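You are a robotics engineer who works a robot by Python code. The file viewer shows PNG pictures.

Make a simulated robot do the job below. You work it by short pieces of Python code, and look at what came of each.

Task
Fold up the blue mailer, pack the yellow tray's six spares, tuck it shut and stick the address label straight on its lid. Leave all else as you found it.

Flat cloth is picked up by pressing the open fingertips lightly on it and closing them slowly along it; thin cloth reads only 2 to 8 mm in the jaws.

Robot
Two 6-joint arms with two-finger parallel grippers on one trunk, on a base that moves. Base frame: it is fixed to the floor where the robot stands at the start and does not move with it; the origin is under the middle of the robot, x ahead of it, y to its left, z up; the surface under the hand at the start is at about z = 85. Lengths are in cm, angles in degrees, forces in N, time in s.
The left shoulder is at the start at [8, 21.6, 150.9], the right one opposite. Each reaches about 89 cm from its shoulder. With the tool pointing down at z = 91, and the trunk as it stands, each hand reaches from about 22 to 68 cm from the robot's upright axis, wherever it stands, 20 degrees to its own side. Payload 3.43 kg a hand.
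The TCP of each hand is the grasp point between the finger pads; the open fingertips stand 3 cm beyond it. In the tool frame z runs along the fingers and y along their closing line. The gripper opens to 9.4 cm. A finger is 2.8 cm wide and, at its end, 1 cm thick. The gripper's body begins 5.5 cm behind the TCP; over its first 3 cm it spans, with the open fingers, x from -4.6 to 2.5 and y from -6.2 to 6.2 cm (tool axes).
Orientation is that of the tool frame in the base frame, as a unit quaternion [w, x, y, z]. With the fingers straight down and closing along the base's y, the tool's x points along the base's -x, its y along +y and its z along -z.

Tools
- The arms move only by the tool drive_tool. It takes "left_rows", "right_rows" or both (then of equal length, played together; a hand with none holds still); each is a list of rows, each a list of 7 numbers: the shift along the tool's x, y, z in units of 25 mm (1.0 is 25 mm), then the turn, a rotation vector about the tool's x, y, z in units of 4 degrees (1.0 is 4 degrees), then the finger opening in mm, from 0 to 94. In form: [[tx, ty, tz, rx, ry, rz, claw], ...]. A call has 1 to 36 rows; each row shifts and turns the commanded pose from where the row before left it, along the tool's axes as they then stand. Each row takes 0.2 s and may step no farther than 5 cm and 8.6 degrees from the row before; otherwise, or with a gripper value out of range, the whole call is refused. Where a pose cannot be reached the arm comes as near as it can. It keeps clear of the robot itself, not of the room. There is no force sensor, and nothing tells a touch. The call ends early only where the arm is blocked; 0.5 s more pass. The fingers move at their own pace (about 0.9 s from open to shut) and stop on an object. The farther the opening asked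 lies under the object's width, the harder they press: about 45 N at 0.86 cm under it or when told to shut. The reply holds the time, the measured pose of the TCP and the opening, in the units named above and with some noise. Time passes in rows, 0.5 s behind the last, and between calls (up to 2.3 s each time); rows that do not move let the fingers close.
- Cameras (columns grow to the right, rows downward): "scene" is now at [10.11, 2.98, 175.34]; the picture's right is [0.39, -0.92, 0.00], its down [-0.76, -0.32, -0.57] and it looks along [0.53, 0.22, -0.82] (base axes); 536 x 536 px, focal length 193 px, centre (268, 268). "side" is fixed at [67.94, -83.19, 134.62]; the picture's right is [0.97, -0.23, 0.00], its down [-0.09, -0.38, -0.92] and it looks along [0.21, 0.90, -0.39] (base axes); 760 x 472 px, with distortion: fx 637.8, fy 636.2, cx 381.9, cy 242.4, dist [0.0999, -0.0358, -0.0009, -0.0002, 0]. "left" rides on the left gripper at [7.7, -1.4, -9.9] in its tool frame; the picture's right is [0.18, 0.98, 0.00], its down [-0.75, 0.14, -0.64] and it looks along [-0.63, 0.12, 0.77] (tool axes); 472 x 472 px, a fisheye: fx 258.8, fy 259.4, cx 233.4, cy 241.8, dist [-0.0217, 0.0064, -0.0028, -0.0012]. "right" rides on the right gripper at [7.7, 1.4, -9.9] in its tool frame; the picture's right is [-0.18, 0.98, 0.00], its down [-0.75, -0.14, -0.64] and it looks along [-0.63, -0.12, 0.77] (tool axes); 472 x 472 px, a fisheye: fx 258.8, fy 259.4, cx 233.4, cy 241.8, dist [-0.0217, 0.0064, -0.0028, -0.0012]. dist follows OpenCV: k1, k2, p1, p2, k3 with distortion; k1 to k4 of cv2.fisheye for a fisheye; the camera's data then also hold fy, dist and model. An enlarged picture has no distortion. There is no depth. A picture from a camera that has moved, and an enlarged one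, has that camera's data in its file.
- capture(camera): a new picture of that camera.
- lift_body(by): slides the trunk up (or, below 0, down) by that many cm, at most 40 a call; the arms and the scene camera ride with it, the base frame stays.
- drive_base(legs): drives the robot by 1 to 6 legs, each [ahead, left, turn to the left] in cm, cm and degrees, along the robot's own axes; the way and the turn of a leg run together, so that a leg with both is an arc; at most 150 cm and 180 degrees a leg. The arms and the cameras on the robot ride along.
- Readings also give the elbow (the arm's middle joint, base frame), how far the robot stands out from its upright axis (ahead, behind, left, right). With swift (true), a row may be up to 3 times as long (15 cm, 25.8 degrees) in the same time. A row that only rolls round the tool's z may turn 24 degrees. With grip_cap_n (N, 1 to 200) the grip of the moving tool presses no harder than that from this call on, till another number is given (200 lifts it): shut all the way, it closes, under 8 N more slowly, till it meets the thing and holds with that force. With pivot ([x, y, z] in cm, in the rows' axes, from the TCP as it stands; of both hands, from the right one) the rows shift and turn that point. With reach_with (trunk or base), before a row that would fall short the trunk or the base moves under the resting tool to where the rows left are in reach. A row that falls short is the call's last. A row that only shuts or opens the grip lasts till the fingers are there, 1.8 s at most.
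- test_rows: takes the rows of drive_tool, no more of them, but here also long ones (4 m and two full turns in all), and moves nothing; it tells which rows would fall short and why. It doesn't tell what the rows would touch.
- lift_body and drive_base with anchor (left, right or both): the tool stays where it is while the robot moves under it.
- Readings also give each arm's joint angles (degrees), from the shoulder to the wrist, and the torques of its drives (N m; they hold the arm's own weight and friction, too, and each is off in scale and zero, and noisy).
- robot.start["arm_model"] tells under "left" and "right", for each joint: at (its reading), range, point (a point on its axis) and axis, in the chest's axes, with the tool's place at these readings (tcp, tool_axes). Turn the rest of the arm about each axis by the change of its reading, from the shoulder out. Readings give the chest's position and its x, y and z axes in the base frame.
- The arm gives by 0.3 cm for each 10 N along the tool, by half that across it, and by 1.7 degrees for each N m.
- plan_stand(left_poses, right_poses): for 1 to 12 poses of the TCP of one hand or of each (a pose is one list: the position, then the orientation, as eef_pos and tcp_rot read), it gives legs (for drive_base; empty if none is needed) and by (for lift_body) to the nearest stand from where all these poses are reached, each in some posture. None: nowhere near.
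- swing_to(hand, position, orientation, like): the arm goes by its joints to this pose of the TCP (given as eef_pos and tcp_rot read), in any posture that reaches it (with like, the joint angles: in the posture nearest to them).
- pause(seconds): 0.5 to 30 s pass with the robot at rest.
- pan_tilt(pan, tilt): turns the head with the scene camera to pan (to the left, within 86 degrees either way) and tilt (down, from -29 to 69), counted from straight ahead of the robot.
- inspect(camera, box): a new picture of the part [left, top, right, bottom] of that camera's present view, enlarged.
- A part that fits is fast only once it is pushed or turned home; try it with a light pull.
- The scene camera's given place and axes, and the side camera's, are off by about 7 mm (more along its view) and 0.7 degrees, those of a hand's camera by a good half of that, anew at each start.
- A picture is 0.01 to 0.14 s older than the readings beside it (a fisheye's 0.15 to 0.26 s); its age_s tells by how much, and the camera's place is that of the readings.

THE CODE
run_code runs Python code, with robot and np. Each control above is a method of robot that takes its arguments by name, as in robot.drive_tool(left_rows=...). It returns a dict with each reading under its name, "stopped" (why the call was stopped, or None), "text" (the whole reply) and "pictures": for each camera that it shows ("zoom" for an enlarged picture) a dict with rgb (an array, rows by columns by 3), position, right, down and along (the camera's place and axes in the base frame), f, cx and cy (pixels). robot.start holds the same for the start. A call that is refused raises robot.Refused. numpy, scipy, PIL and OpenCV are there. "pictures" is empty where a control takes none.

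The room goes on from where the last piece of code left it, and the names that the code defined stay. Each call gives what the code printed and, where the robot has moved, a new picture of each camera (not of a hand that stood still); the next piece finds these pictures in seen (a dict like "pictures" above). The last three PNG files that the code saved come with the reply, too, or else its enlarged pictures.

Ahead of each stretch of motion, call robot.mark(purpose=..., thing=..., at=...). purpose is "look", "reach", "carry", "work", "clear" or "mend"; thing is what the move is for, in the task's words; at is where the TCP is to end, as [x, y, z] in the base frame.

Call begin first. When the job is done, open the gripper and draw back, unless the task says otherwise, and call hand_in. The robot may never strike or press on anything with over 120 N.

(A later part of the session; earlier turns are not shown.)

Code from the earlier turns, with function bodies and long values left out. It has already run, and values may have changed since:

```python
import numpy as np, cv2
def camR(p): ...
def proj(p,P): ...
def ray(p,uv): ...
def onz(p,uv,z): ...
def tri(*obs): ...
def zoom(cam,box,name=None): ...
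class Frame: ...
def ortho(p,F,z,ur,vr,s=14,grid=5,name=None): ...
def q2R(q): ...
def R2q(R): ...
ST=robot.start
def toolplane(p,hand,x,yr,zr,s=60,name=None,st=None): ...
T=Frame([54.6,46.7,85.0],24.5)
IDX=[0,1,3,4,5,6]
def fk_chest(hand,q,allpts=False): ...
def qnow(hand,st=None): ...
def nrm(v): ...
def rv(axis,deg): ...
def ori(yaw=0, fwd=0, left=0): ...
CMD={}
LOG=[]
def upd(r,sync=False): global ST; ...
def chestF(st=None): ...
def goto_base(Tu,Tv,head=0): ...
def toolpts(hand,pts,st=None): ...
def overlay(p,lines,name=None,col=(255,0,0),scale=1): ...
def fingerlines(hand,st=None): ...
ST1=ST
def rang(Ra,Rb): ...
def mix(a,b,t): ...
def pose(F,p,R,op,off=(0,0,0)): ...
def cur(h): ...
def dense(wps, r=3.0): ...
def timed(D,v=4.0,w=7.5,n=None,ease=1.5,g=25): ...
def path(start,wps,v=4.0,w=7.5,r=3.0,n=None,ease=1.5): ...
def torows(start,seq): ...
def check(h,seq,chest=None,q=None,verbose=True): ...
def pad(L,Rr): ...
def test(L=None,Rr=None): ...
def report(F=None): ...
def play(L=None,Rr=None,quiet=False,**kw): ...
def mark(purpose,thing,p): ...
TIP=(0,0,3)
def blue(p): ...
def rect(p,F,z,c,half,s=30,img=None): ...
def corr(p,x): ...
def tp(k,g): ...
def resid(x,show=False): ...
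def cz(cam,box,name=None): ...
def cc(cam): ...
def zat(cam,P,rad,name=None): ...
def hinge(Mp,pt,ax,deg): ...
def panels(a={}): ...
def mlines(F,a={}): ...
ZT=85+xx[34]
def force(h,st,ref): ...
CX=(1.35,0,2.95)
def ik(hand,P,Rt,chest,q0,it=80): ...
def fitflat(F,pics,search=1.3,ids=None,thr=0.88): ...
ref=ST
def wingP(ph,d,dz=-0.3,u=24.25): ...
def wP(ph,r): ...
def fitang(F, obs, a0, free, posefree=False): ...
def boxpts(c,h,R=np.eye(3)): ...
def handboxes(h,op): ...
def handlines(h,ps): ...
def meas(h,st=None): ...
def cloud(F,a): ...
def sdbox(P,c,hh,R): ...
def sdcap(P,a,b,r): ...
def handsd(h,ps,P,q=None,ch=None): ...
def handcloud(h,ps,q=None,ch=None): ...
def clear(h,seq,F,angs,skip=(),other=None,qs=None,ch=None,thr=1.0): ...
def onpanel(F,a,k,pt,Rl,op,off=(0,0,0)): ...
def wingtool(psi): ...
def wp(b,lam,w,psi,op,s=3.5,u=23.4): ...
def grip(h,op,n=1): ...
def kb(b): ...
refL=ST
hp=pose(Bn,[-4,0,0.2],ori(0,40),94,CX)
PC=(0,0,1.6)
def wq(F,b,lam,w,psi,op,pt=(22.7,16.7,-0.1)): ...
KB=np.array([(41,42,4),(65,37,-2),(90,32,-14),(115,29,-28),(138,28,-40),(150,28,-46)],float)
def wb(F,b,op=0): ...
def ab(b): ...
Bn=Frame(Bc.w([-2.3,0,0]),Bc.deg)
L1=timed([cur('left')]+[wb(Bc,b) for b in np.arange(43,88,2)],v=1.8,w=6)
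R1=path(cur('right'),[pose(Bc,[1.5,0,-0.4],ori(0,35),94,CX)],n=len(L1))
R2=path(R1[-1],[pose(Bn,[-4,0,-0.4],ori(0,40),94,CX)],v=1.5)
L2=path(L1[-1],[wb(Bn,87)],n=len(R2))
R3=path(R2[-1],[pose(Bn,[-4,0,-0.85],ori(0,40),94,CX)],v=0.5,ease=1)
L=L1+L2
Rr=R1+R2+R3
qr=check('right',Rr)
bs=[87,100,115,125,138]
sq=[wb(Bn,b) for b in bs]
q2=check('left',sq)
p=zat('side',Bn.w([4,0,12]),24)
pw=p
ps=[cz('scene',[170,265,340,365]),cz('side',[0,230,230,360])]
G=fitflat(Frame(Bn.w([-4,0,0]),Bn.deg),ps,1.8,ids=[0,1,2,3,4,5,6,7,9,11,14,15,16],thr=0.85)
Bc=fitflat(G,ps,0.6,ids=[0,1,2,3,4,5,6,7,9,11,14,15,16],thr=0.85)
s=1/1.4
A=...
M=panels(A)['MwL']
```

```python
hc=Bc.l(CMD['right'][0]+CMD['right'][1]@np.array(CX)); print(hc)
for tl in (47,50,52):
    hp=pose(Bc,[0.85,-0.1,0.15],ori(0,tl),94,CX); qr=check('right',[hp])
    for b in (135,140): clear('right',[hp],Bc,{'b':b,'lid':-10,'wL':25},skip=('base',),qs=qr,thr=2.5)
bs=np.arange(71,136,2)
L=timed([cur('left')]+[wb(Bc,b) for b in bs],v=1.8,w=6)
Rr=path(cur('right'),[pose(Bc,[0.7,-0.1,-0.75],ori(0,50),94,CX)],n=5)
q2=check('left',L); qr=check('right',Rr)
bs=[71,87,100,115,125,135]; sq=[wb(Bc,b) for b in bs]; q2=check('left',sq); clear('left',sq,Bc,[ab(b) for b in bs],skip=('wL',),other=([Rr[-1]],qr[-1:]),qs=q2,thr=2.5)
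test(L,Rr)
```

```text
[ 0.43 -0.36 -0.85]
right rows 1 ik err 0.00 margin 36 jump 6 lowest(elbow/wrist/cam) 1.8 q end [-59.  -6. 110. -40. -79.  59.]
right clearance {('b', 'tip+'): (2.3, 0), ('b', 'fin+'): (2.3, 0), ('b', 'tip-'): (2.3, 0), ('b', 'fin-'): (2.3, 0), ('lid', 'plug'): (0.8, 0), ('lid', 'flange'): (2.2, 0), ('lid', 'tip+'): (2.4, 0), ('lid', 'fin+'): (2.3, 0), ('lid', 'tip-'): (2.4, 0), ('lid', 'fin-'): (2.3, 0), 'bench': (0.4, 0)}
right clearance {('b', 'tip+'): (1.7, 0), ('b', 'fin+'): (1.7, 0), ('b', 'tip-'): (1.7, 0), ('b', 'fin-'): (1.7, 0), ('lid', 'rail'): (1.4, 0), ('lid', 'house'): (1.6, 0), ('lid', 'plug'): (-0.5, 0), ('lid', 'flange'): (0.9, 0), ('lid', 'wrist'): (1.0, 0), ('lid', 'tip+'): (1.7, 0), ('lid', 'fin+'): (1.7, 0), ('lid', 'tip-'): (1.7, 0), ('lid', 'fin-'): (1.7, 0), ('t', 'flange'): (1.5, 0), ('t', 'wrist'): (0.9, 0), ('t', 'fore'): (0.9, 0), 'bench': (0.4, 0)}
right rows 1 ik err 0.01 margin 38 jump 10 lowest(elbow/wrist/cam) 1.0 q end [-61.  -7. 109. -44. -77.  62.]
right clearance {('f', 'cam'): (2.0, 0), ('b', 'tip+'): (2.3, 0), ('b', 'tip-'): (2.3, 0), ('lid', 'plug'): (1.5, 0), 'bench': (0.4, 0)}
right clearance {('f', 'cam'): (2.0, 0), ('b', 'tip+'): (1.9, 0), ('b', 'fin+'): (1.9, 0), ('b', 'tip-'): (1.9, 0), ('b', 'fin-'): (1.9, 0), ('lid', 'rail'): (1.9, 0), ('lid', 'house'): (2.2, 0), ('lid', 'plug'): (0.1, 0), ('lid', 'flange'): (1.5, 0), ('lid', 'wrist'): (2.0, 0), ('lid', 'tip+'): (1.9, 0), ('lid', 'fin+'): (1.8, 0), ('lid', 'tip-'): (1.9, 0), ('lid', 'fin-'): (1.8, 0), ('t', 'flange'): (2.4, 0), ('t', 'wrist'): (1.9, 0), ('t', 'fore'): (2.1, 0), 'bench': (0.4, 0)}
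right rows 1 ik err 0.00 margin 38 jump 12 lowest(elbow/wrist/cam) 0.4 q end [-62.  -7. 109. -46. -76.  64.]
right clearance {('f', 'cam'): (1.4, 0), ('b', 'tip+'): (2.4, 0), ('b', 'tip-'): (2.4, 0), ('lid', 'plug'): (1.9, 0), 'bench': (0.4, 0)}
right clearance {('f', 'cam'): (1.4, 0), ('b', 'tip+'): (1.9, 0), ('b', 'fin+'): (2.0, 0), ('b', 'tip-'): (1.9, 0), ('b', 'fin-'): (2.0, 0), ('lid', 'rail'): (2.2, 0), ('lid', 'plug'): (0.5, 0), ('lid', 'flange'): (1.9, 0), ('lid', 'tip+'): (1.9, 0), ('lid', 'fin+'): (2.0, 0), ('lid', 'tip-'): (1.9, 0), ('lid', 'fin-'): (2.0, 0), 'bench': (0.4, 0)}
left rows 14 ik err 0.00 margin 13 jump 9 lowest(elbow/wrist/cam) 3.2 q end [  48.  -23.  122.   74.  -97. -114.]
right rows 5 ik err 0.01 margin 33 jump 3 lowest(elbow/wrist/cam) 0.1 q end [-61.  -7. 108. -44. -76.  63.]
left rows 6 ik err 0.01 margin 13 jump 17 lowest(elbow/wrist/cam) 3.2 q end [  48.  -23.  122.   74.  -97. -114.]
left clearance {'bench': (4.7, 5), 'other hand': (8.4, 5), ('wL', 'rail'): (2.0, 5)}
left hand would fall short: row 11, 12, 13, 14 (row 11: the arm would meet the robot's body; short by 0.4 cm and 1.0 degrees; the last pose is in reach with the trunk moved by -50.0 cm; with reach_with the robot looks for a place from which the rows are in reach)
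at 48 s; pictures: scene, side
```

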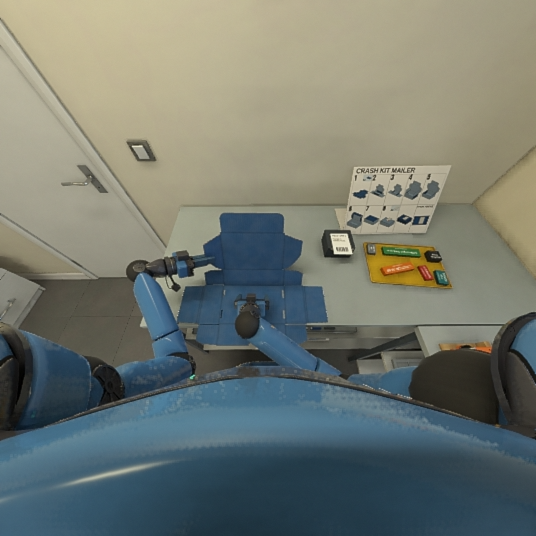

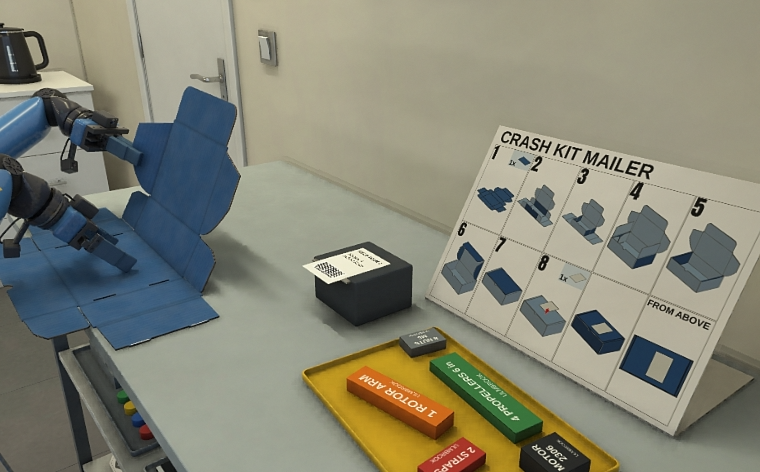

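```python
q2=check('left',L)
for i in (8,9,10,11,13): print(i+1,q2[i].round(0),fk_chest('left',q2[i],True)[2][2])
for du,dv,dz in ((-5,5.5,0),(-6,5.5,0),(-6,5.5,10),(-6,5.5,16),(-8,5.5,16)):
    ch=chestF(); ch.o=ch.o+T.R@np.array([du,dv,dz]); print(du,dv,dz); q=check('left',L,ch); print('   elbow',fk_chest('left',q[-1],True)[2][2]); q=check('right',Rr,ch); print('   elbow',fk_chest('right',q[-1],True)[2][2])
print(robot.plan_stand(left_poses=[list(map(float,p_[0]))+R2q(p_[1]) for p_ in L[::-3]],right_poses=[list(map(float,Rr[-1][0]))+R2q(Rr[-1][1])])['text'])
```

```text
left rows 14 ik err 0.00 margin 13 jump 9 lowest(elbow/wrist/cam) 3.2 q end [  48.  -23.  122.   74.  -97. -114.]
9 [  37.   -9.  120.   73. -102.  -79.] [  6.45  20.4  -36.36]
10 [  39.  -12.  122.   73. -102.  -87.] [  4.97  19.1  -36.2 ]
11 [  42.  -15.  123.   73. -100.  -95.] [  3.42  17.51 -35.9 ]
12 [  44.  -19.  123.   73.  -99. -103.] [  2.03  15.8  -35.46]
14 [  48.  -23.  122.   74.  -97. -114.] [  0.68  13.59 -34.77]
-5 5.5 0
left rows 14 ik err 0.00 margin 25 jump 10 lowest(elbow/wrist/cam) 3.2 q end [  28.  -22.  122.   70.  -79. -108.]
   elbow [ -1.06  16.84 -34.96]
right rows 5 ik err 0.00 margin 35 jump 13 lowest(elbow/wrist/cam) 0.1 q end [-47. -10. 110. -38. -67.  52.]
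   elbow [  6.37 -23.31 -36.33]
-6 5.5 0
left rows 14 ik err 0.00 margin 25 jump 11 lowest(elbow/wrist/cam) 3.2 q end [  26.  -21.  121.   70.  -78. -107.]
   elbow [ -0.34  17.43 -35.21]
right rows 5 ik err 0.00 margin 36 jump 14 lowest(elbow/wrist/cam) 0.1 q end [-46.  -8. 109. -37. -66.  51.]
   elbow [  6.81 -22.78 -36.37]
-6 5.5 10
left rows 14 ik err 0.00 margin 32 jump 22 lowest(elbow/wrist/cam) 3.2 q end [  26.  -19.  102.   74.  -72. -124.]
   elbow [  0.47  17.83 -35.43]
right rows 5 ik err 0.00 margin 55 jump 23 lowest(elbow/wrist/cam) 0.1 q end [-46.  -7.  90. -44. -53.  65.]
   elbow [  7.43 -22.14 -36.4 ]
-6 5.5 16
left rows 14 ik err 0.00 margin 35 jump 35 lowest(elbow/wrist/cam) 3.2 q end [  26.  -16.   88.   78.  -69. -135.]
   elbow [  2.25  18.72 -35.84]
right rows 5 ik err 0.00 margin 61 jump 33 lowest(elbow/wrist/cam) 0.1 q end [-46.  -4.  75. -52. -45.  76.]
   elbow [  8.94 -20.59 -36.38]
-8 5.5 16
left rows 14 ik err 0.01 margin 36 jump 40 lowest(elbow/wrist/cam) 3.2 q end [  24.  -13.   86.   78.  -68. -134.]
   elbow [  3.68  19.62 -36.1 ]
right rows 5 ik err 0.00 margin 59 jump 35 lowest(elbow/wrist/cam) 0.1 q end [-43.  -1.  72. -51. -43.  74.]
   elbow [ 10.05 -19.63 -36.3 ]
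legs: [[-7.5, 0.0, 0.0]]
by: 0.0
at 48 s; pictures: scene, side
```

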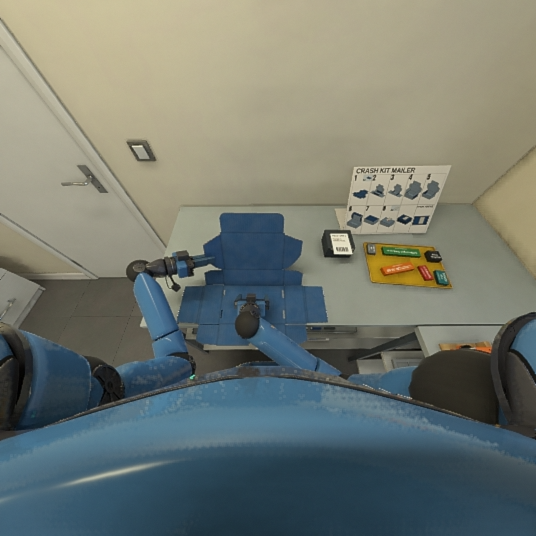

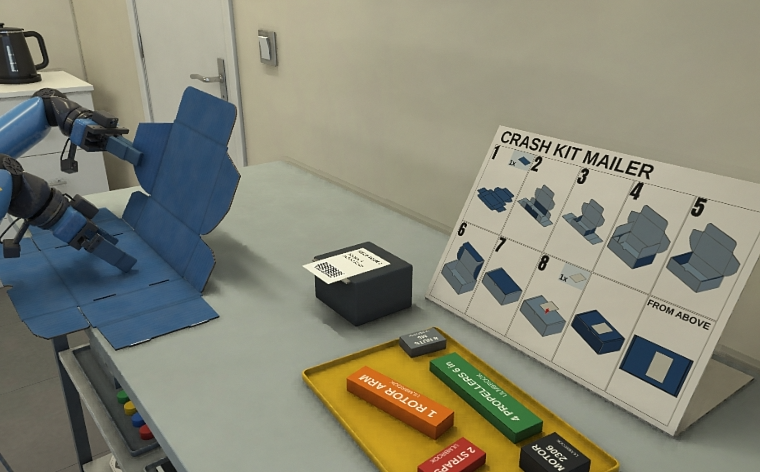

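```python
Rr=path(cur('right'),[pose(Bc,[0.7,-0.1,-0.65],ori(0,50),94,CX)],n=5)
L=timed([cur('left')]+[wb(Bc,b) for b in np.arange(71,82,2)],v=1.8,w=6,n=5)
mark('work','blue mailer back wall',L[-1])
play(L,Rr); print(force('left',ST,refL)@T.R)
r=upd(robot.drive_base(legs=[[-7,5.5,0]],anchor='both')); print(r['stopped']); report()
r=upd(robot.lift_body(by=16,anchor='both')); print(r['text']); report()
```

```text
left at [-7.01  6.02 15.64] meas-cmd [-0.04  0.18 -0.13] rot err 0.4 open 0.65 tq [-0.09, 9.0, 0.05, 7.53, 4.14, 0.55, -0.14]
right at [-16.08 -11.24   3.43] meas-cmd [0.08 0.14 0.84] rot err 1.9 open 9.38 tq [1.43, -2.02, -0.82, -3.49, 2.65, -1.63, 0.16]
t 49.8 chest z 134.83
[ 4.54  3.58 -7.72]
None
left at [-7.    5.96 15.62] meas-cmd [-0.03  0.12 -0.15] rot err 0.3 open 0.65 tq [-0.07, 12.91, -0.11, 8.27, 3.82, 1.0, -0.14]
right at [-15.91 -11.18   3.45] meas-cmd [0.25 0.21 0.86] rot err 1.9 open 9.38 tq [1.92, -1.08, -0.78, -2.69, 1.94, -2.08, 0.13]
t 52.4 chest z 134.94
time: 55.3
left_eef_pos: [45.71, 49.2, 100.56]
left_tcp_rot: [0.513, 0.141, 0.806, -0.258]
left_opening: 0.64
left_joint angles: [18.6, 7.8, 0.0, 75.0, 71.1, -78.0, -76.6]
left_joint torques: [0.14, 10.2, -0.31, 6.15, 2.55, -0.35, -0.16]
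left_elbow: [7.81, 39.23, 115.28]
right_eef_pos: [44.73, 29.98, 88.54]
right_tcp_rot: [0.401, -0.19, 0.891, 0.093]
right_opening: 9.38
right_joint angles: [-43.9, -3.3, 0.0, 77.8, -46.4, -45.3, 69.4]
right_joint torques: [1.27, 4.83, -0.8, 3.04, 0.28, -0.56, -0.03]
right_elbow: [19.9, -4.06, 114.1]
trunk travel left (down, up): [-84.0, 0.0]
robot x, y, heading: [3.29, 10.72, 24.6]
stands out: [57.8, 40.7, 40.3, 33.0]
chest position: [3.11, 10.58, 150.56]
chest axes: [[0.9091, 0.4165, 0.0], [-0.4165, 0.9091, -0.0002], [-0.0001, 0.0002, 1.0]]
head pan, tilt: [0.0, 58.0]
left at [-7.05  5.96 15.56] meas-cmd [-0.08  0.12 -0.21] rot err 0.2 open 0.64 tq [0.14, 10.2, -0.31, 6.15, 2.55, -0.35, -0.16]
right at [-15.91 -11.12   3.54] meas-cmd [0.24 0.26 0.95] rot err 1.7 open 9.38 tq [1.27, 4.83, -0.8, 3.04, 0.28, -0.56, -0.03]
t 55.3 chest z 150.56
at 55 s; pictures: scene, right, left, side
```

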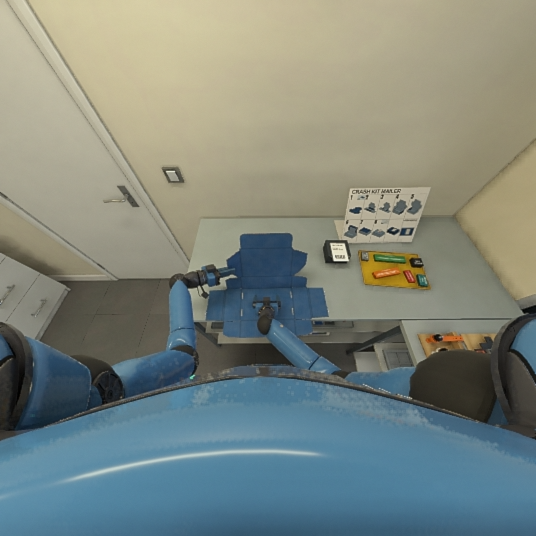

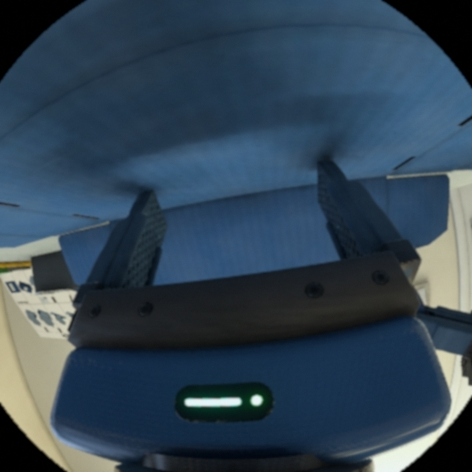

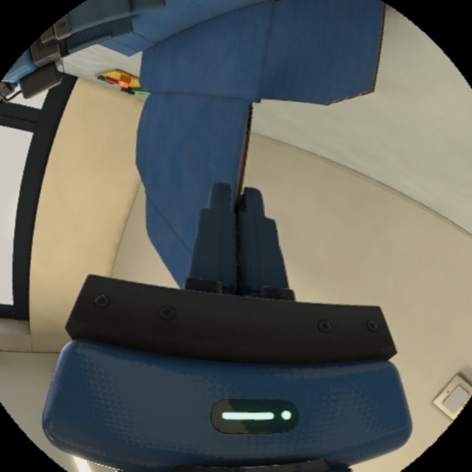

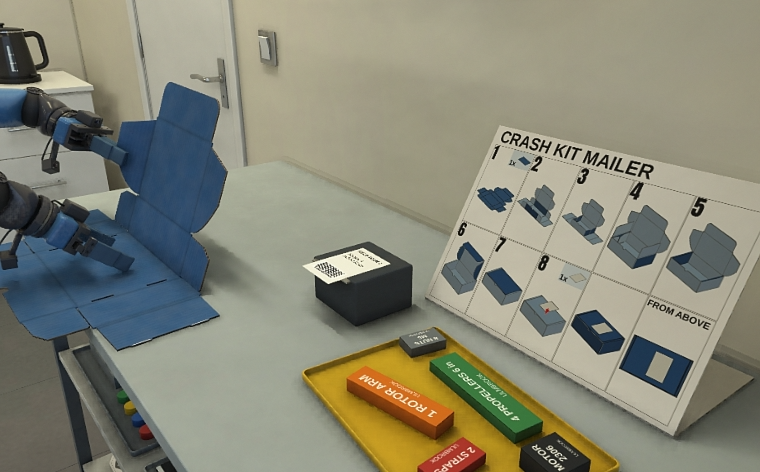

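```python
def greg(h,st):
    p,R,pts,axs=fk_chest(h,qnow(h,st),True); ms=[(pts[2],2),(pts[4],4),(p-R[:,2]*8,6),(p-R[:,2]*8+R[:,0]*5,6)]
    X=np.zeros((6,4+6))
    for k,(c,nj) in enumerate(ms):
        for j in range(nj): X[j,k]=axs[j]@np.cross((c-pts[j])/100,[0,0,9.81])
    X[:,4:]=np.eye(6); return X
GM={}
def gfit(h,sts):
    X=np.concatenate([greg(h,s) for s in sts]); y=np.concatenate([np.array(s[h+'_joint torques'])[IDX] for s in sts])
    GM[h]=np.linalg.solve(X.T@X+1e-3*np.eye(10),X.T@y); print(h,GM[h],'rms',(X@GM[h]-y).reshape(-1,6).std(0))
def F(h,st=None):
    st=st or ST; p,R,pts,axs=fk_chest(h,qnow(h,st),True); J=np.cross(axs,(p+R@np.array([0,0,2.])-pts)/100)
    d=np.array(st[h+'_joint torques'])[IDX]-greg(h,st)@GM[h]; w=np.array([1,0.8,1.2,2,2,2.])
    return T.R.T@chestF(st).R@(-np.linalg.lstsq(J*w[:,None],d*w,rcond=None)[0])
print([ (i,l['time']) for i,l in enumerate(LOG)])
byt=lambda t:[l for l in LOG if abs(l['time']-t)<0.06][0]
FREE={'left':[robot.start,ST1]+[byt(t) for t in (7.3,13.3,16.5,18.6,27.5,36.8,39.7)]+[ref],'right':[robot.start,ST1,byt(7.3),byt(18.6),ref]}
for h in FREE: gfit(h,FREE[h])
print(F('left'),F('right'))
ps=[cz('scene',[190,265,340,350]),cz('side',[0,230,230,360])]
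IDS=[0,1,2,3,4,5,6,7,9,11,14,15,16]
Bc=fitflat(Bc,ps,0.8,ids=IDS,thr=0.85)
print('holder',Bc.l(toolpts('right',[[1.35,5,2.95],[1.35,-5,2.95]])))
p=zat('side',Bc.w([4,0,12]),24); overlay(p,mlines(Bc,ab(81)),'a.png',scale=1.4)
```

```text
[(0, 7.3), (1, 9.5), (2, 13.3), (3, 16.5), (4, 18.6), (5, 23.6), (6, 27.5), (7, 29.0), (8, 30.0), (9, 30.7), (10, 33.3), (11, 34.8), (12, 36.8), (13, 39.7), (14, 41.5), (15, 43.6), (16, 47.5), (17, 49.8)]
left [ 1.53  1.87  1.04  0.09  0.26 -4.19 -4.25  0.09  0.07 -0.08] rms [0.26 0.11 0.23 0.07 0.04 0.04]
right [ 2.78  1.62  0.78  0.13  1.63 -0.35 -1.69  0.07 -0.2   0.15] rms [0.23 0.2  0.15 0.03 0.04 0.03]
[ 1.51  0.38 -4.74] [1.71 0.5  6.29]
n 10 median res 0.04 centre T [-16.22 -11.37   0.31] heading 25.67
holder [[ 1.74  5.26  0.34]
 [ 1.52 -4.74  0.2 ]]
at 55 s; pictures: a.png
```

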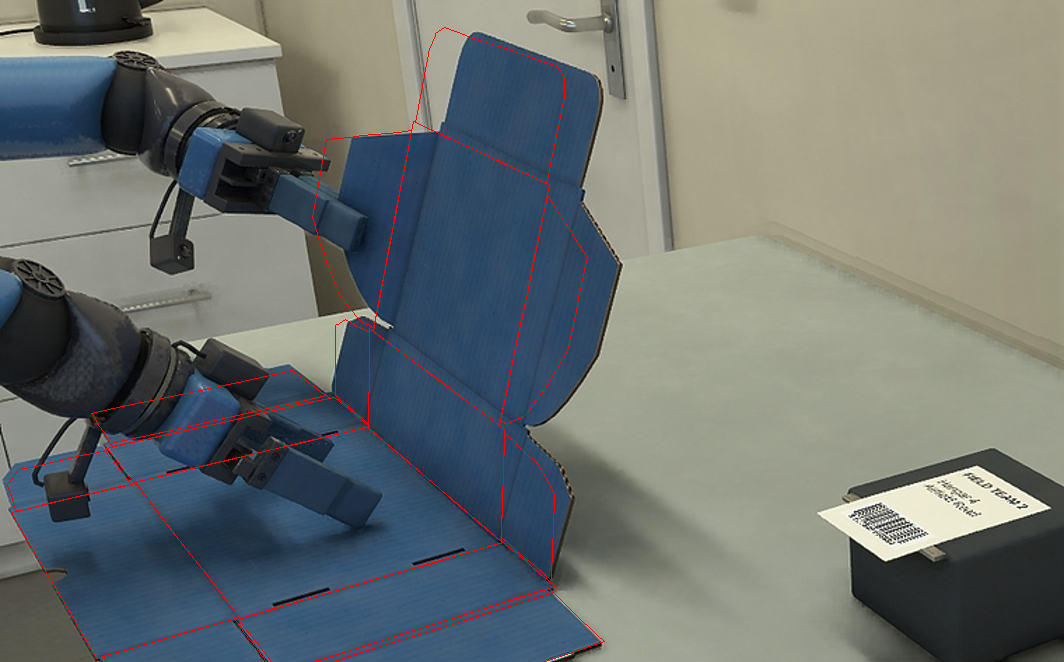

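```python
c=cur('right'); Rr=path(c,[(c[0]+[0,0,-0.7],c[1],94)],v=0.4,ease=1)
L=[cur('left')]*2+timed([cur('left')]+[wb(Bc,b) for b in np.arange(79,136,2)],v=1.7,w=6)
check('left',L); test(L,Rr)
mark('work','blue mailer back wall',L[-1])
play(L,Rr); print(F('left'),F('right'))
p=zat('side',Bc.w([-2,0,10]),20); overlay(p,mlines(Bc,ab(135)),'a.png',scale=1.4)
```

```text
left rows 13 ik err 0.00 margin 36 jump 8 lowest(elbow/wrist/cam) 3.2 q end [  26.  -17.   90.   78.  -68. -135.]
every row is in reach
left at [-20.96   5.98  11.04] meas-cmd [-0.32  0.18  0.55] rot err 1.0 open 0.63 tq [-0.38, 0.96, 0.32, 2.45, -1.1, 0.44, -0.13]
right at [-16.12 -11.06   3.34] meas-cmd [0.04 0.32 1.45] rot err 1.2 open 9.38 tq [1.25, 2.68, -0.85, 1.14, 1.14, -0.61, 0.34]
t 58.3 chest z 150.44
[-5.26  2.31 10.72] [ 1.82 -0.25 11.58]
at 58 s; pictures: scene, left, side, a.png
```

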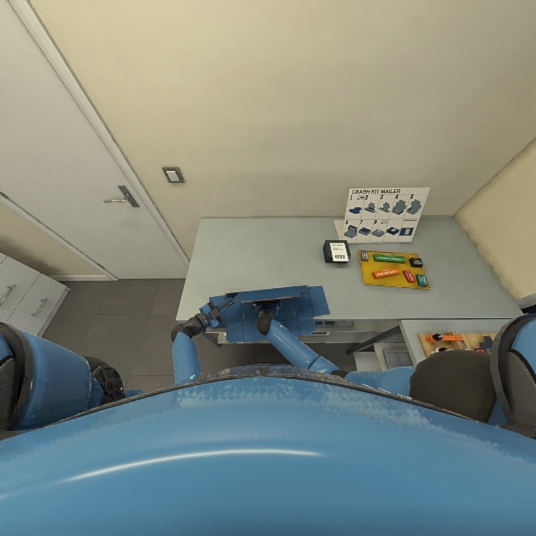

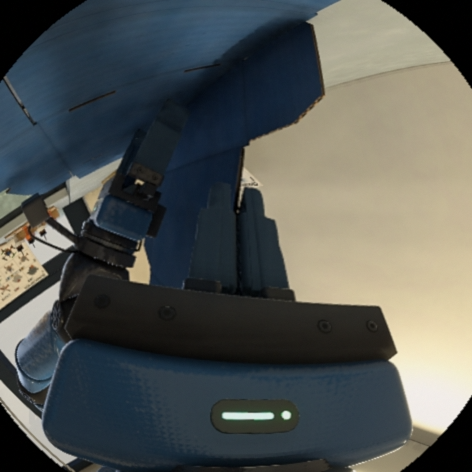

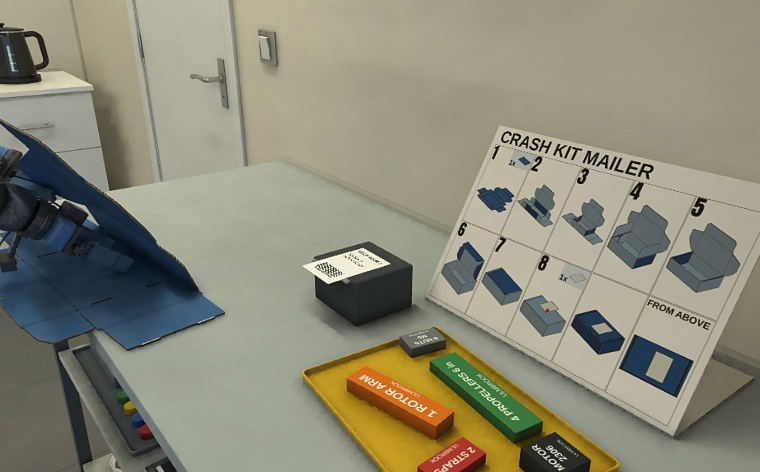

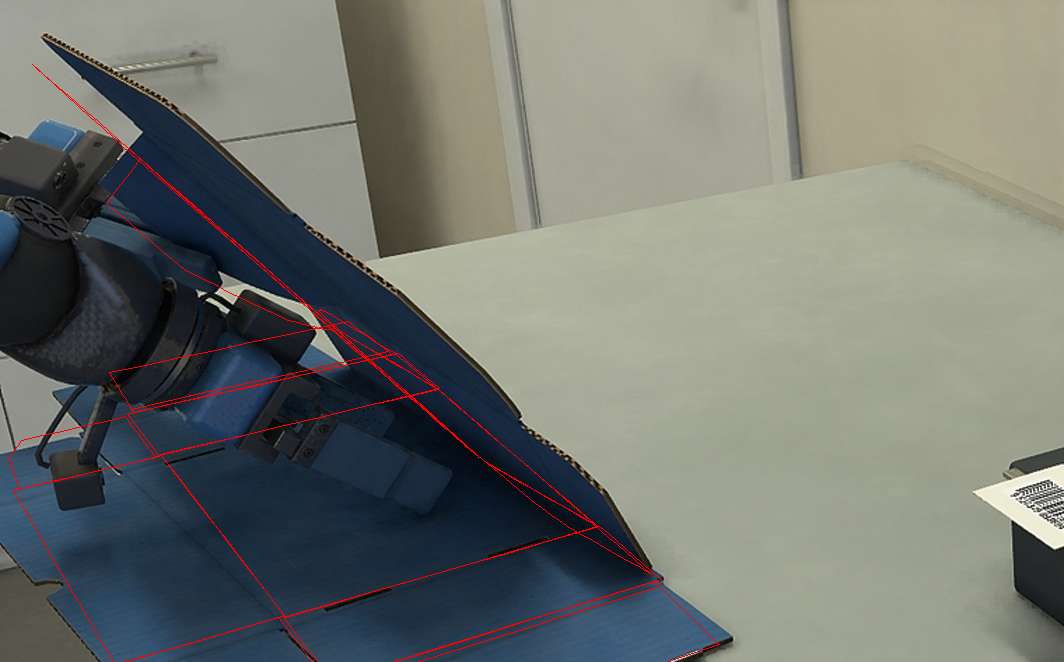

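```python
pw=p
for l in LOG[-4:]: print(l['time'],F('right',l),F('left',l),l['chest position'])
ps=[cz('scene',[190,270,345,360]),cz('side',[0,230,240,360])]
G=fitflat(Frame(Bc.w([-0.3,0,0]),Bc.deg+6),ps,1.8,ids=IDS,thr=0.8)
G=fitflat(G,ps,0.8,ids=IDS,thr=0.8)
s=1/1.4
A,_=fitang(G,[(pw,'lid',(31.9,-11.7),np.array((298,215))*s),(pw,'b',(16,-12.5),np.array((520,420))*s),(pw,'b',(14.2,-20.2),np.array((600,497))*s),(pw,'wR',(28.8,-18.55),np.array((398,296))*s)],ab(125),['b','lid'])
overlay(pw,mlines(G,A),'a.png',scale=1.4); overlay(ps[0],mlines(G,A),'b.png',scale=1.6)
M=panels(A)['MwL']; print('pad centre on wing',np.linalg.inv(M)@np.r_[G.l(toolpts('left',PC)),1]); print(M[:3,:3].T@G.R.T@q2R(ST['left_tcp_rot']))
print('holder',G.l(toolpts('right',[[1.35,5,2.95],[1.35,-5,2.95]])))
```

```text
43.6 [ 1.97 -0.67 24.45] [ -2.95  -1.31 -11.63] [11.68, 8.33, 134.94]
47.5 [11.16 -3.74 30.6 ] [ -7.91   0.43 -15.62] [11.66, 8.58, 134.84]
49.8 [-1.06 -0.52 24.96] [  4.06   1.68 -11.09] [11.63, 8.62, 134.83]
58.3 [ 1.82 -0.25 11.58] [-5.26  2.31 10.72] [2.67, 10.53, 150.44]
n 14 median res 0.05 centre T [-17.47 -11.86   0.31] heading 30.33
n 14 median res 0.05 centre T [-17.48 -11.85   0.31] heading 30.29
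{'b': 113.8, 'lid': 10.4, 'wL': 28.6} T [-17.48 -11.85   0.31] 30.3 res [-0.18  0.   -0.12  0.13  0.24 -0.26  0.04 -0.16]
pad centre on wing [21.83 17.69  0.13  1.  ]
[[-0.82 -0.   -0.57]
 [ 0.57 -0.06 -0.82]
 [-0.04 -1.    0.05]]
holder [[ 3.26  5.49  0.08]
 [ 2.28 -4.46  0.08]]
at 58 s; pictures: a.png, b.png
```

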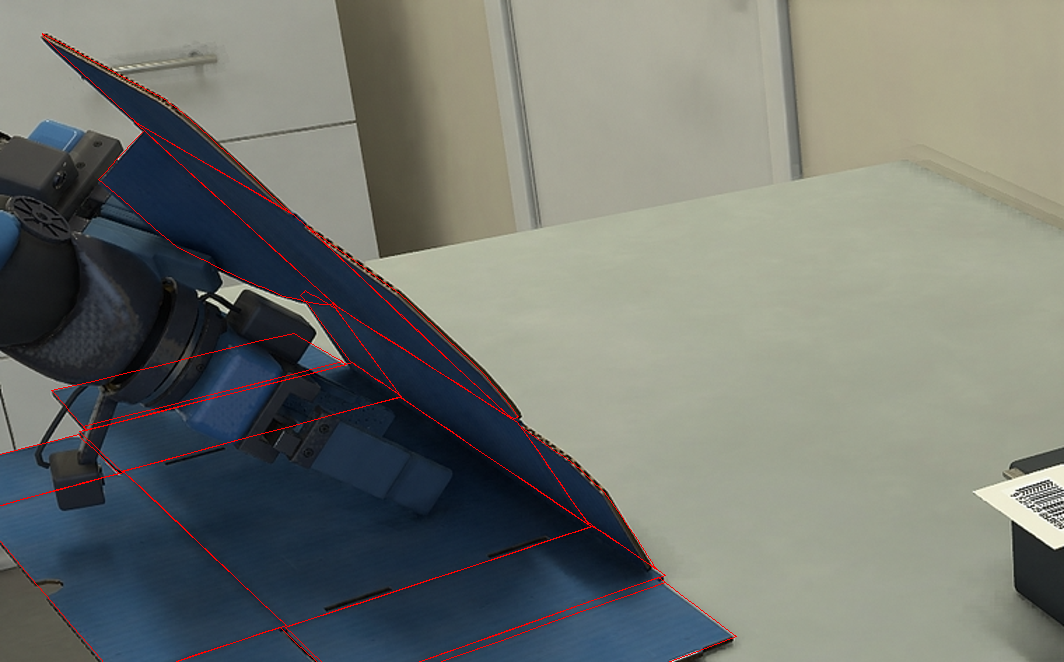

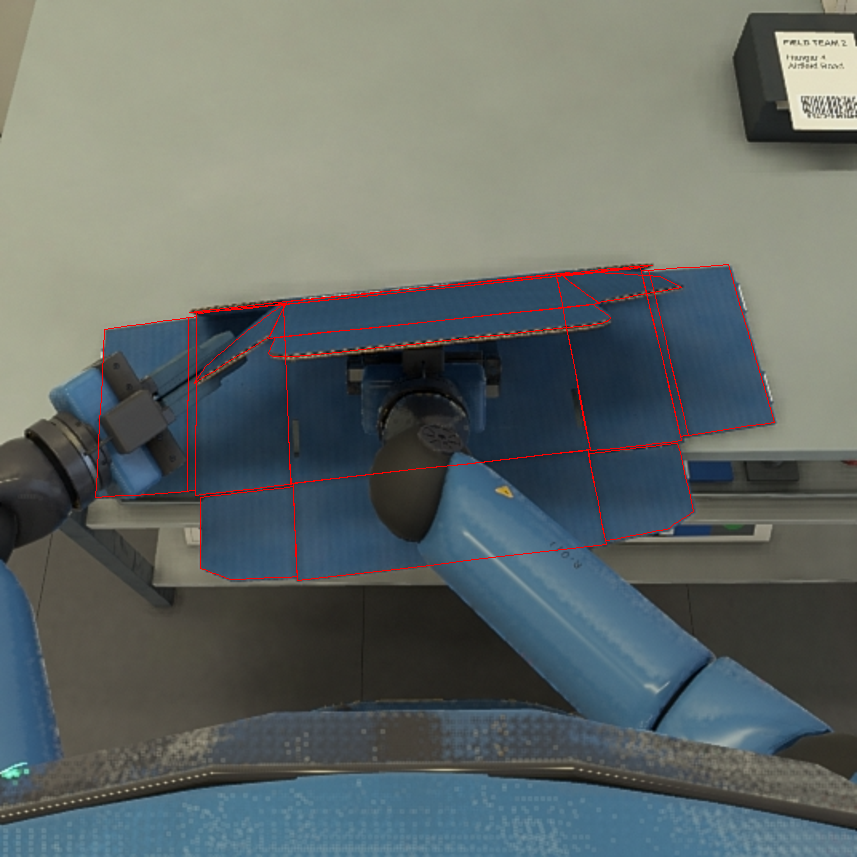

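```python
Bc=G
pt=(22.2,17.2,-0.1)
ks=[(112,13,29,-34),(100,10,31,-31),(86,5,33,-28),(72,0,35,-25)]
L=timed([cur('left')]+[wq(Bc,b,l,w,ps_,18,pt) for b,l,w,ps_ in ks],v=2.2,w=7)
e=L[-1]; L+=path(e,[(e[0]-e[1][:,2]*4.5,e[1],30)],v=2)
check('left',L); test(L,None)
mark('clear','blue mailer lid wing',L[-1])
play(L,None); print(F('left'),F('right'))
p=zat('side',Bc.w([4,0,12]),24); overlay(p,mlines(Bc,{'b':72,'wL':35}),'a.png',scale=1.4)
```

```text
left rows 14 ik err 0.01 margin 29 jump 12 lowest(elbow/wrist/cam) 3.2 q end [ 22.   0.  97.  55. -86. -61.]
every row is in reach
left at [-12.2    9.92  17.9 ] meas-cmd [ 0.02  0.34 -0.1 ] rot err 0.5 open 3.55 tq [-0.12, 7.75, -0.04, 5.59, 1.2, 0.13, -0.09]
right at [-15.85 -11.11   3.35] meas-cmd [0.3  0.28 1.46] rot err 1.3 open 9.38 tq [1.34, 2.35, -0.77, 0.68, 1.26, -0.66, 0.37]
t 62.8 chest z 150.64
[-0.14  0.43 -0.6 ] [ 1.3  -0.31 12.98]
at 63 s; pictures: scene, left, side, a.png
```

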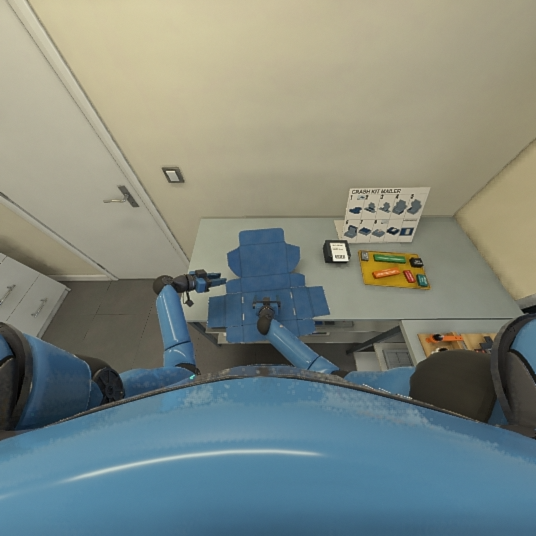

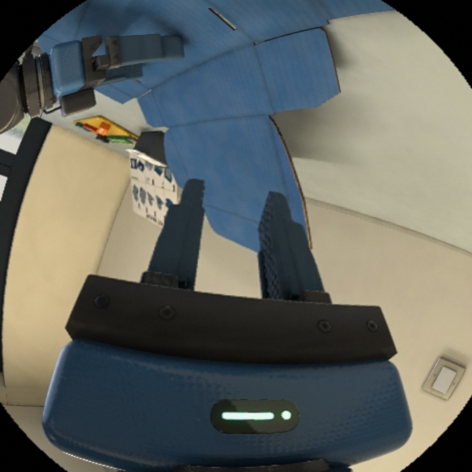

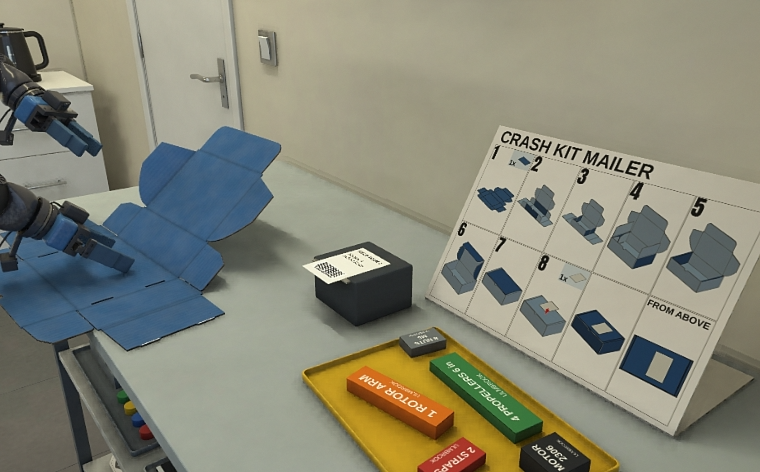

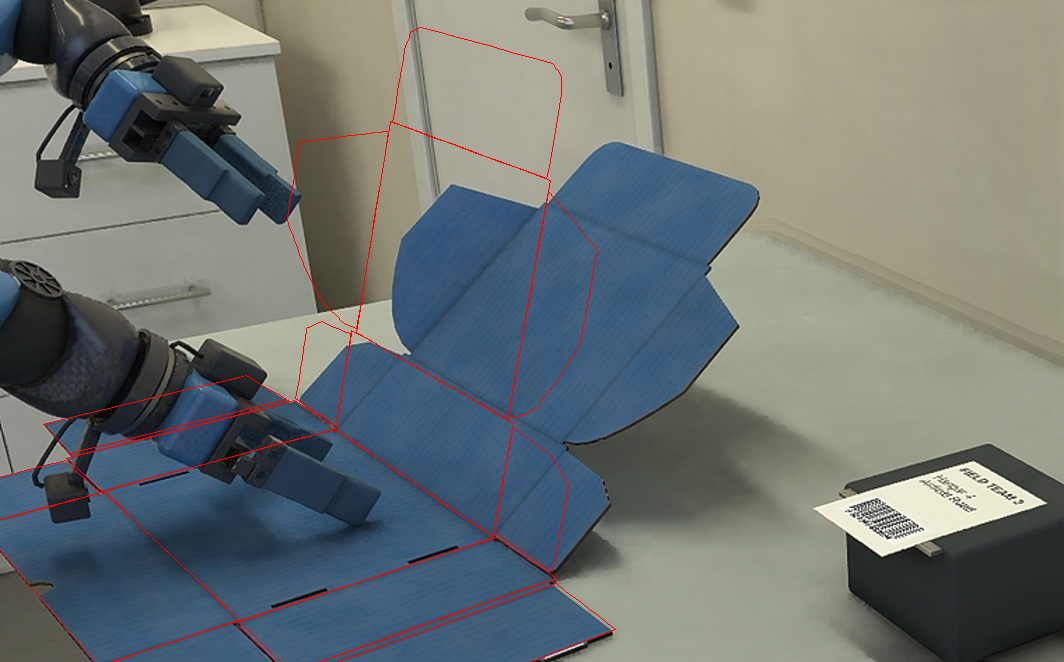

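```python
pw=p; s=1/1.4
ps=[cz('scene',[190,220,345,360]),cz('side',[0,230,240,360])]
Bc=fitflat(Bc,ps,0.8,ids=IDS,thr=0.8)
A,_=fitang(Bc,[(pw,'lid',(31.9,-11.7),np.array((708,267))*s),(pw,'b',(16,-12.5),np.array((568,448))*s),(pw,'b',(14.2,-20.2),np.array((608,505))*s),(pw,'b',(14.2,20.2),np.array((348,346))*s),(pw,'wR',(28.8,-18.55),np.array((737,325))*s),(pw,'wL',(28.8,18.55),np.array((451,184))*s),(pw,'wL',(22.9,18.55),np.array((402,239))*s)],{'b':45,'wL':35},['b','lid','wL'])
overlay(pw,mlines(Bc,A),'a.png',scale=1.4); overlay(ps[0],mlines(Bc,A),'b.png',scale=1.8)
p=cz('left',[200,20,350,170],'c.png')
```

```text
n 17 median res 0.04 centre T [-17.46 -11.89   0.31] heading 30.09
{'b': 37.2, 'wL': 35.1, 'lid': 1.3} T [-17.46 -11.89   0.31] 30.1 res [ 0.15 -0.2   0.17 -0.15  0.33 -0.17  0.07 -0.11  0.13 -0.22  0.06 -0.07  0.02  0.01]
at 63 s; pictures: a.png, b.png, c.png
```

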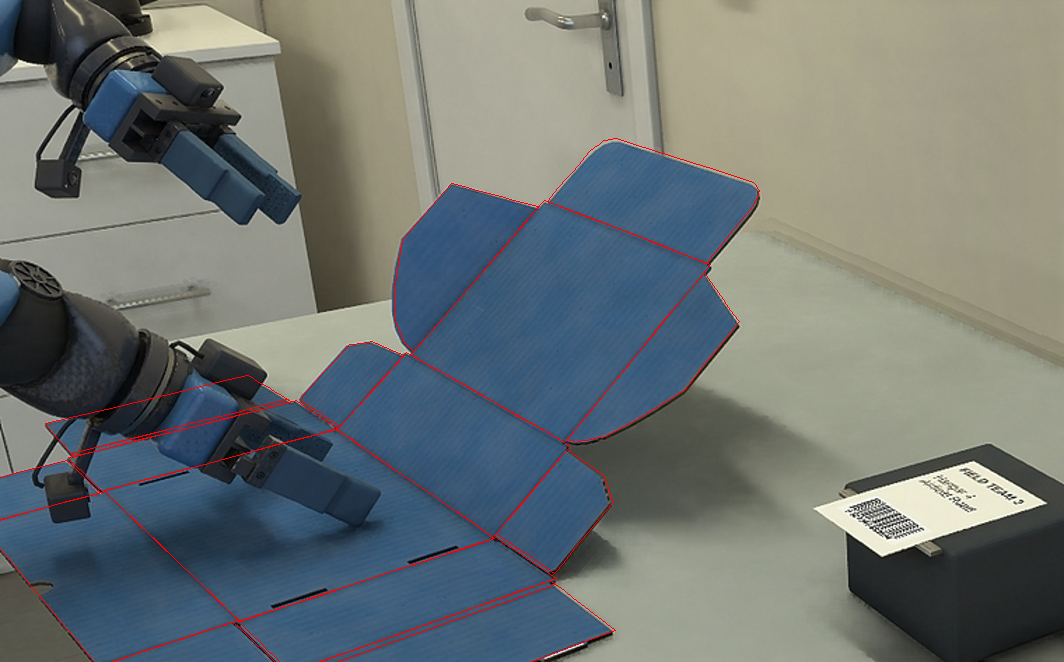

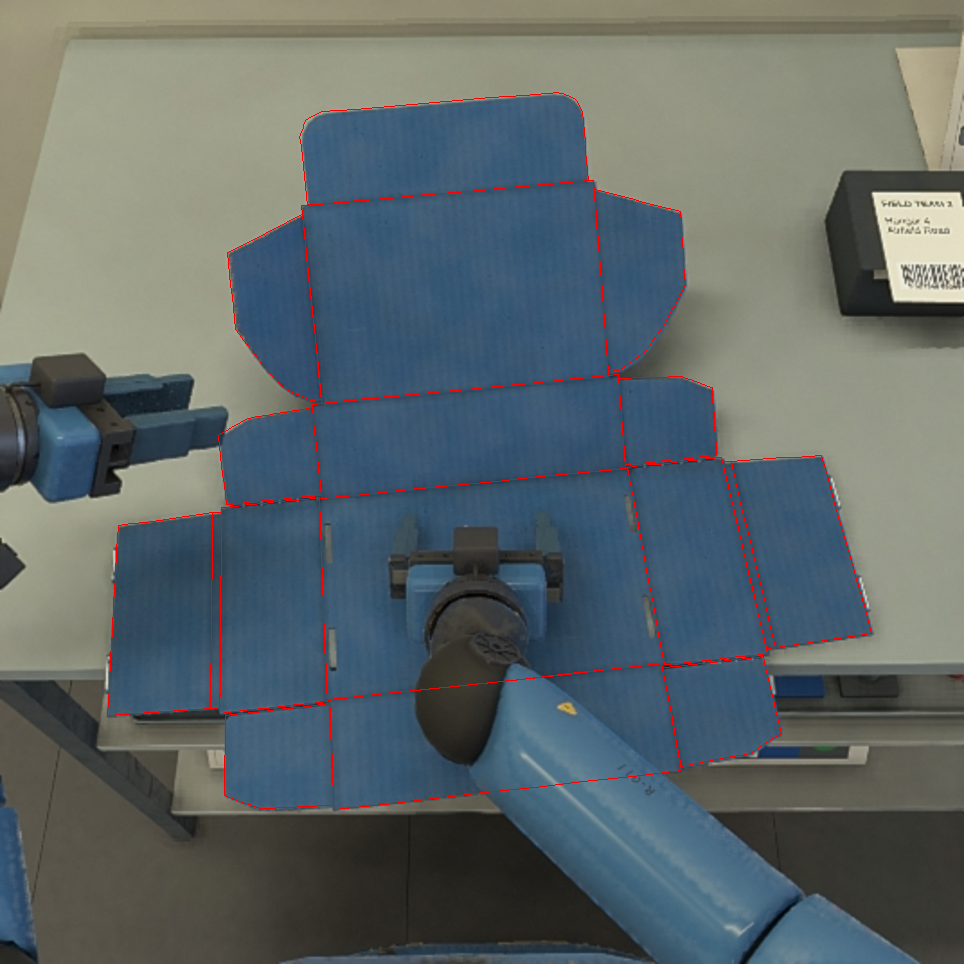

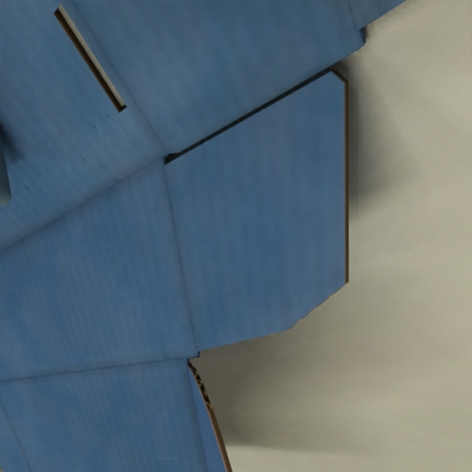

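```python
A={'b':38,'lid':0,'wL':35}
Bn=Frame(T.w([-11.3,-12,ZT-85]),24.5)
# true right command is about the measured pose less 0.65 cm; it is re-read once the hand is in free air
CMD['right']=(np.array(ST['right_eef_pos'])-[0,0,0.7],q2R(ST['right_tcp_rot']))
CU=(-1.4,0,3)
HOLD=lambda Fr,z:pose(Fr,[4.0,-8,z],ori(90,0),50,TIP)
c=cur('right')
Rr=path(c,[(c[0]+[0,0,3],c[1],94),pose(Bc,[4,-6,4],ori(35,22),70,TIP),HOLD(Bn,3.5)],r=2.5)
L=path(cur('left'),[pose(T,[-30,4,11],ori(0,15,-20),80,CU),pose(T,[-36,-8.5,4],ori(0,10),94,CU),pose(T,[-35.6,-10,-0.9],ori(0,10),94,CU)],r=4,n=len(Rr)+3)
ql=check('left',L); qr=check('right',Rr)
clear('left',L,Bc,A,other=(Rr,qr),qs=ql,thr=2); clear('right',Rr,Bc,A,qs=qr,skip=('base',),thr=2)
L2=path(L[-1],[pose(Bn,[-15.8,2,-1.2],ori(0,14),94,CU)],v=1.5)
check('left',L2,q=ql[-1]); test(L+L2,Rr)
```

```text
left rows 19 ik err 0.01 margin 21 jump 12 lowest(elbow/wrist/cam) 8.5 q end [-57. -17.  99.  -9. -77.  59.]
right rows 16 ik err 0.01 margin 30 jump 15 lowest(elbow/wrist/cam) 1.8 q end [-16.  22.  63.  -0. -85. -74.]
left clearance {'bench': (10.4, 7), 'other hand': (12.3, 3), ('f', 'tip+'): (1.2, 17)}
right clearance {'bench': (0.9, 0), ('b', 'tip-'): (0.0, 15), ('ebR', 'tip-'): (1.6, 15), ('lid', 'tip-'): (1.3, 15), ('b', 'fin-'): (1.8, 15), ('lid', 'fin-'): (1.8, 15)}
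left rows 8 ik err 0.00 margin 38 jump 2 lowest(elbow/wrist/cam) 7.6 q end [-45. -10.  93. -10. -73.  47.]
every row is in reach
at 63 s; pictures: scene, side
```

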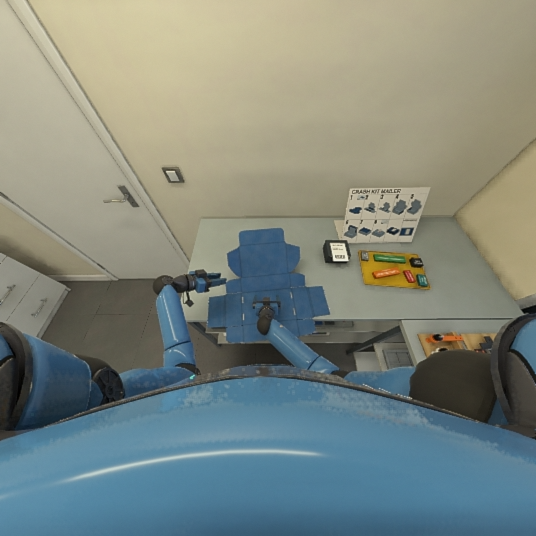

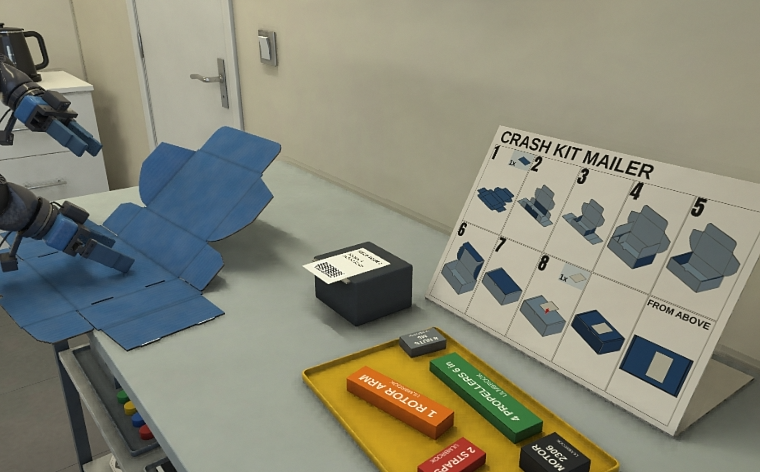

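```python
Rr=path(c,[(c[0]+[0,0,3],c[1],94),pose(Bc,[3,-6,4],ori(35,22),70,TIP),pose(T,[-13.5,-19.5,4],ori(90,0),50,TIP)],r=2.5)
L=path(cur('left'),[pose(T,[-30,4,11],ori(0,15,-20),80,CU),pose(T,[-36,-8.5,4],ori(0,10),94,CU),pose(T,[-35.6,-10,-1.1],ori(0,10),94,CU)],r=4,n=len(Rr)+2)
L,Rr=pad(L,Rr)
clear('right',Rr,Bc,A,skip=('base',),thr=2)
L2=path(L[-1],[pose(Bn,[-15.8,2,-1.4],ori(0,14),94,CU)],v=1.4); R2=path(Rr[-1],[HOLD(Bn,2.0)],n=len(L2))
mark('reach','blue mailer front wall',L[-1])
play(L,Rr)
mark('work','blue mailer',L2[-1])
play(L2,R2)
ps=[cz('scene',[190,220,345,360]),cz('side',[0,215,240,360])]
G=fitflat(Bn,ps,1.5,ids=IDS,thr=0.8)
overlay(ps[0],mlines(G,A),'a.png',scale=1.6)
```

```text
right clearance {'bench': (0.9, 0)}
left at [-37.54  -9.99   1.49] meas-cmd [-0.04  0.01 -0.12] rot err 0.5 open 9.41 tq [0.16, 2.61, -0.31, 5.51, -0.2, 0.09, -0.08]
right at [-13.54 -19.61   7.03] meas-cmd [-0.04 -0.11  0.03] rot err 0.5 open 5.01 tq [1.52, 13.29, -1.0, 6.13, 0.02, -0.3, 0.15]
t 67.5 chest z 150.45
left at [-29.18  -9.88   1.32] meas-cmd [ 0.    0.12 -0.16] rot err 0.6 open 9.41 tq [0.01, 4.74, -0.25, 5.45, -0.38, 0.21, -0.11]
right at [ -7.45 -20.16   5.25] meas-cmd [-0.15 -0.16 -0.06] rot err 0.7 open 5.01 tq [1.61, 16.71, -0.95, 5.82, -0.02, -0.25, 0.12]
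t 69.6 chest z 150.45
n 16 median res 0.04 centre T [-11.33 -12.96   0.31] heading 25.91
at 70 s; pictures: scene, right, left, side, a.png
```

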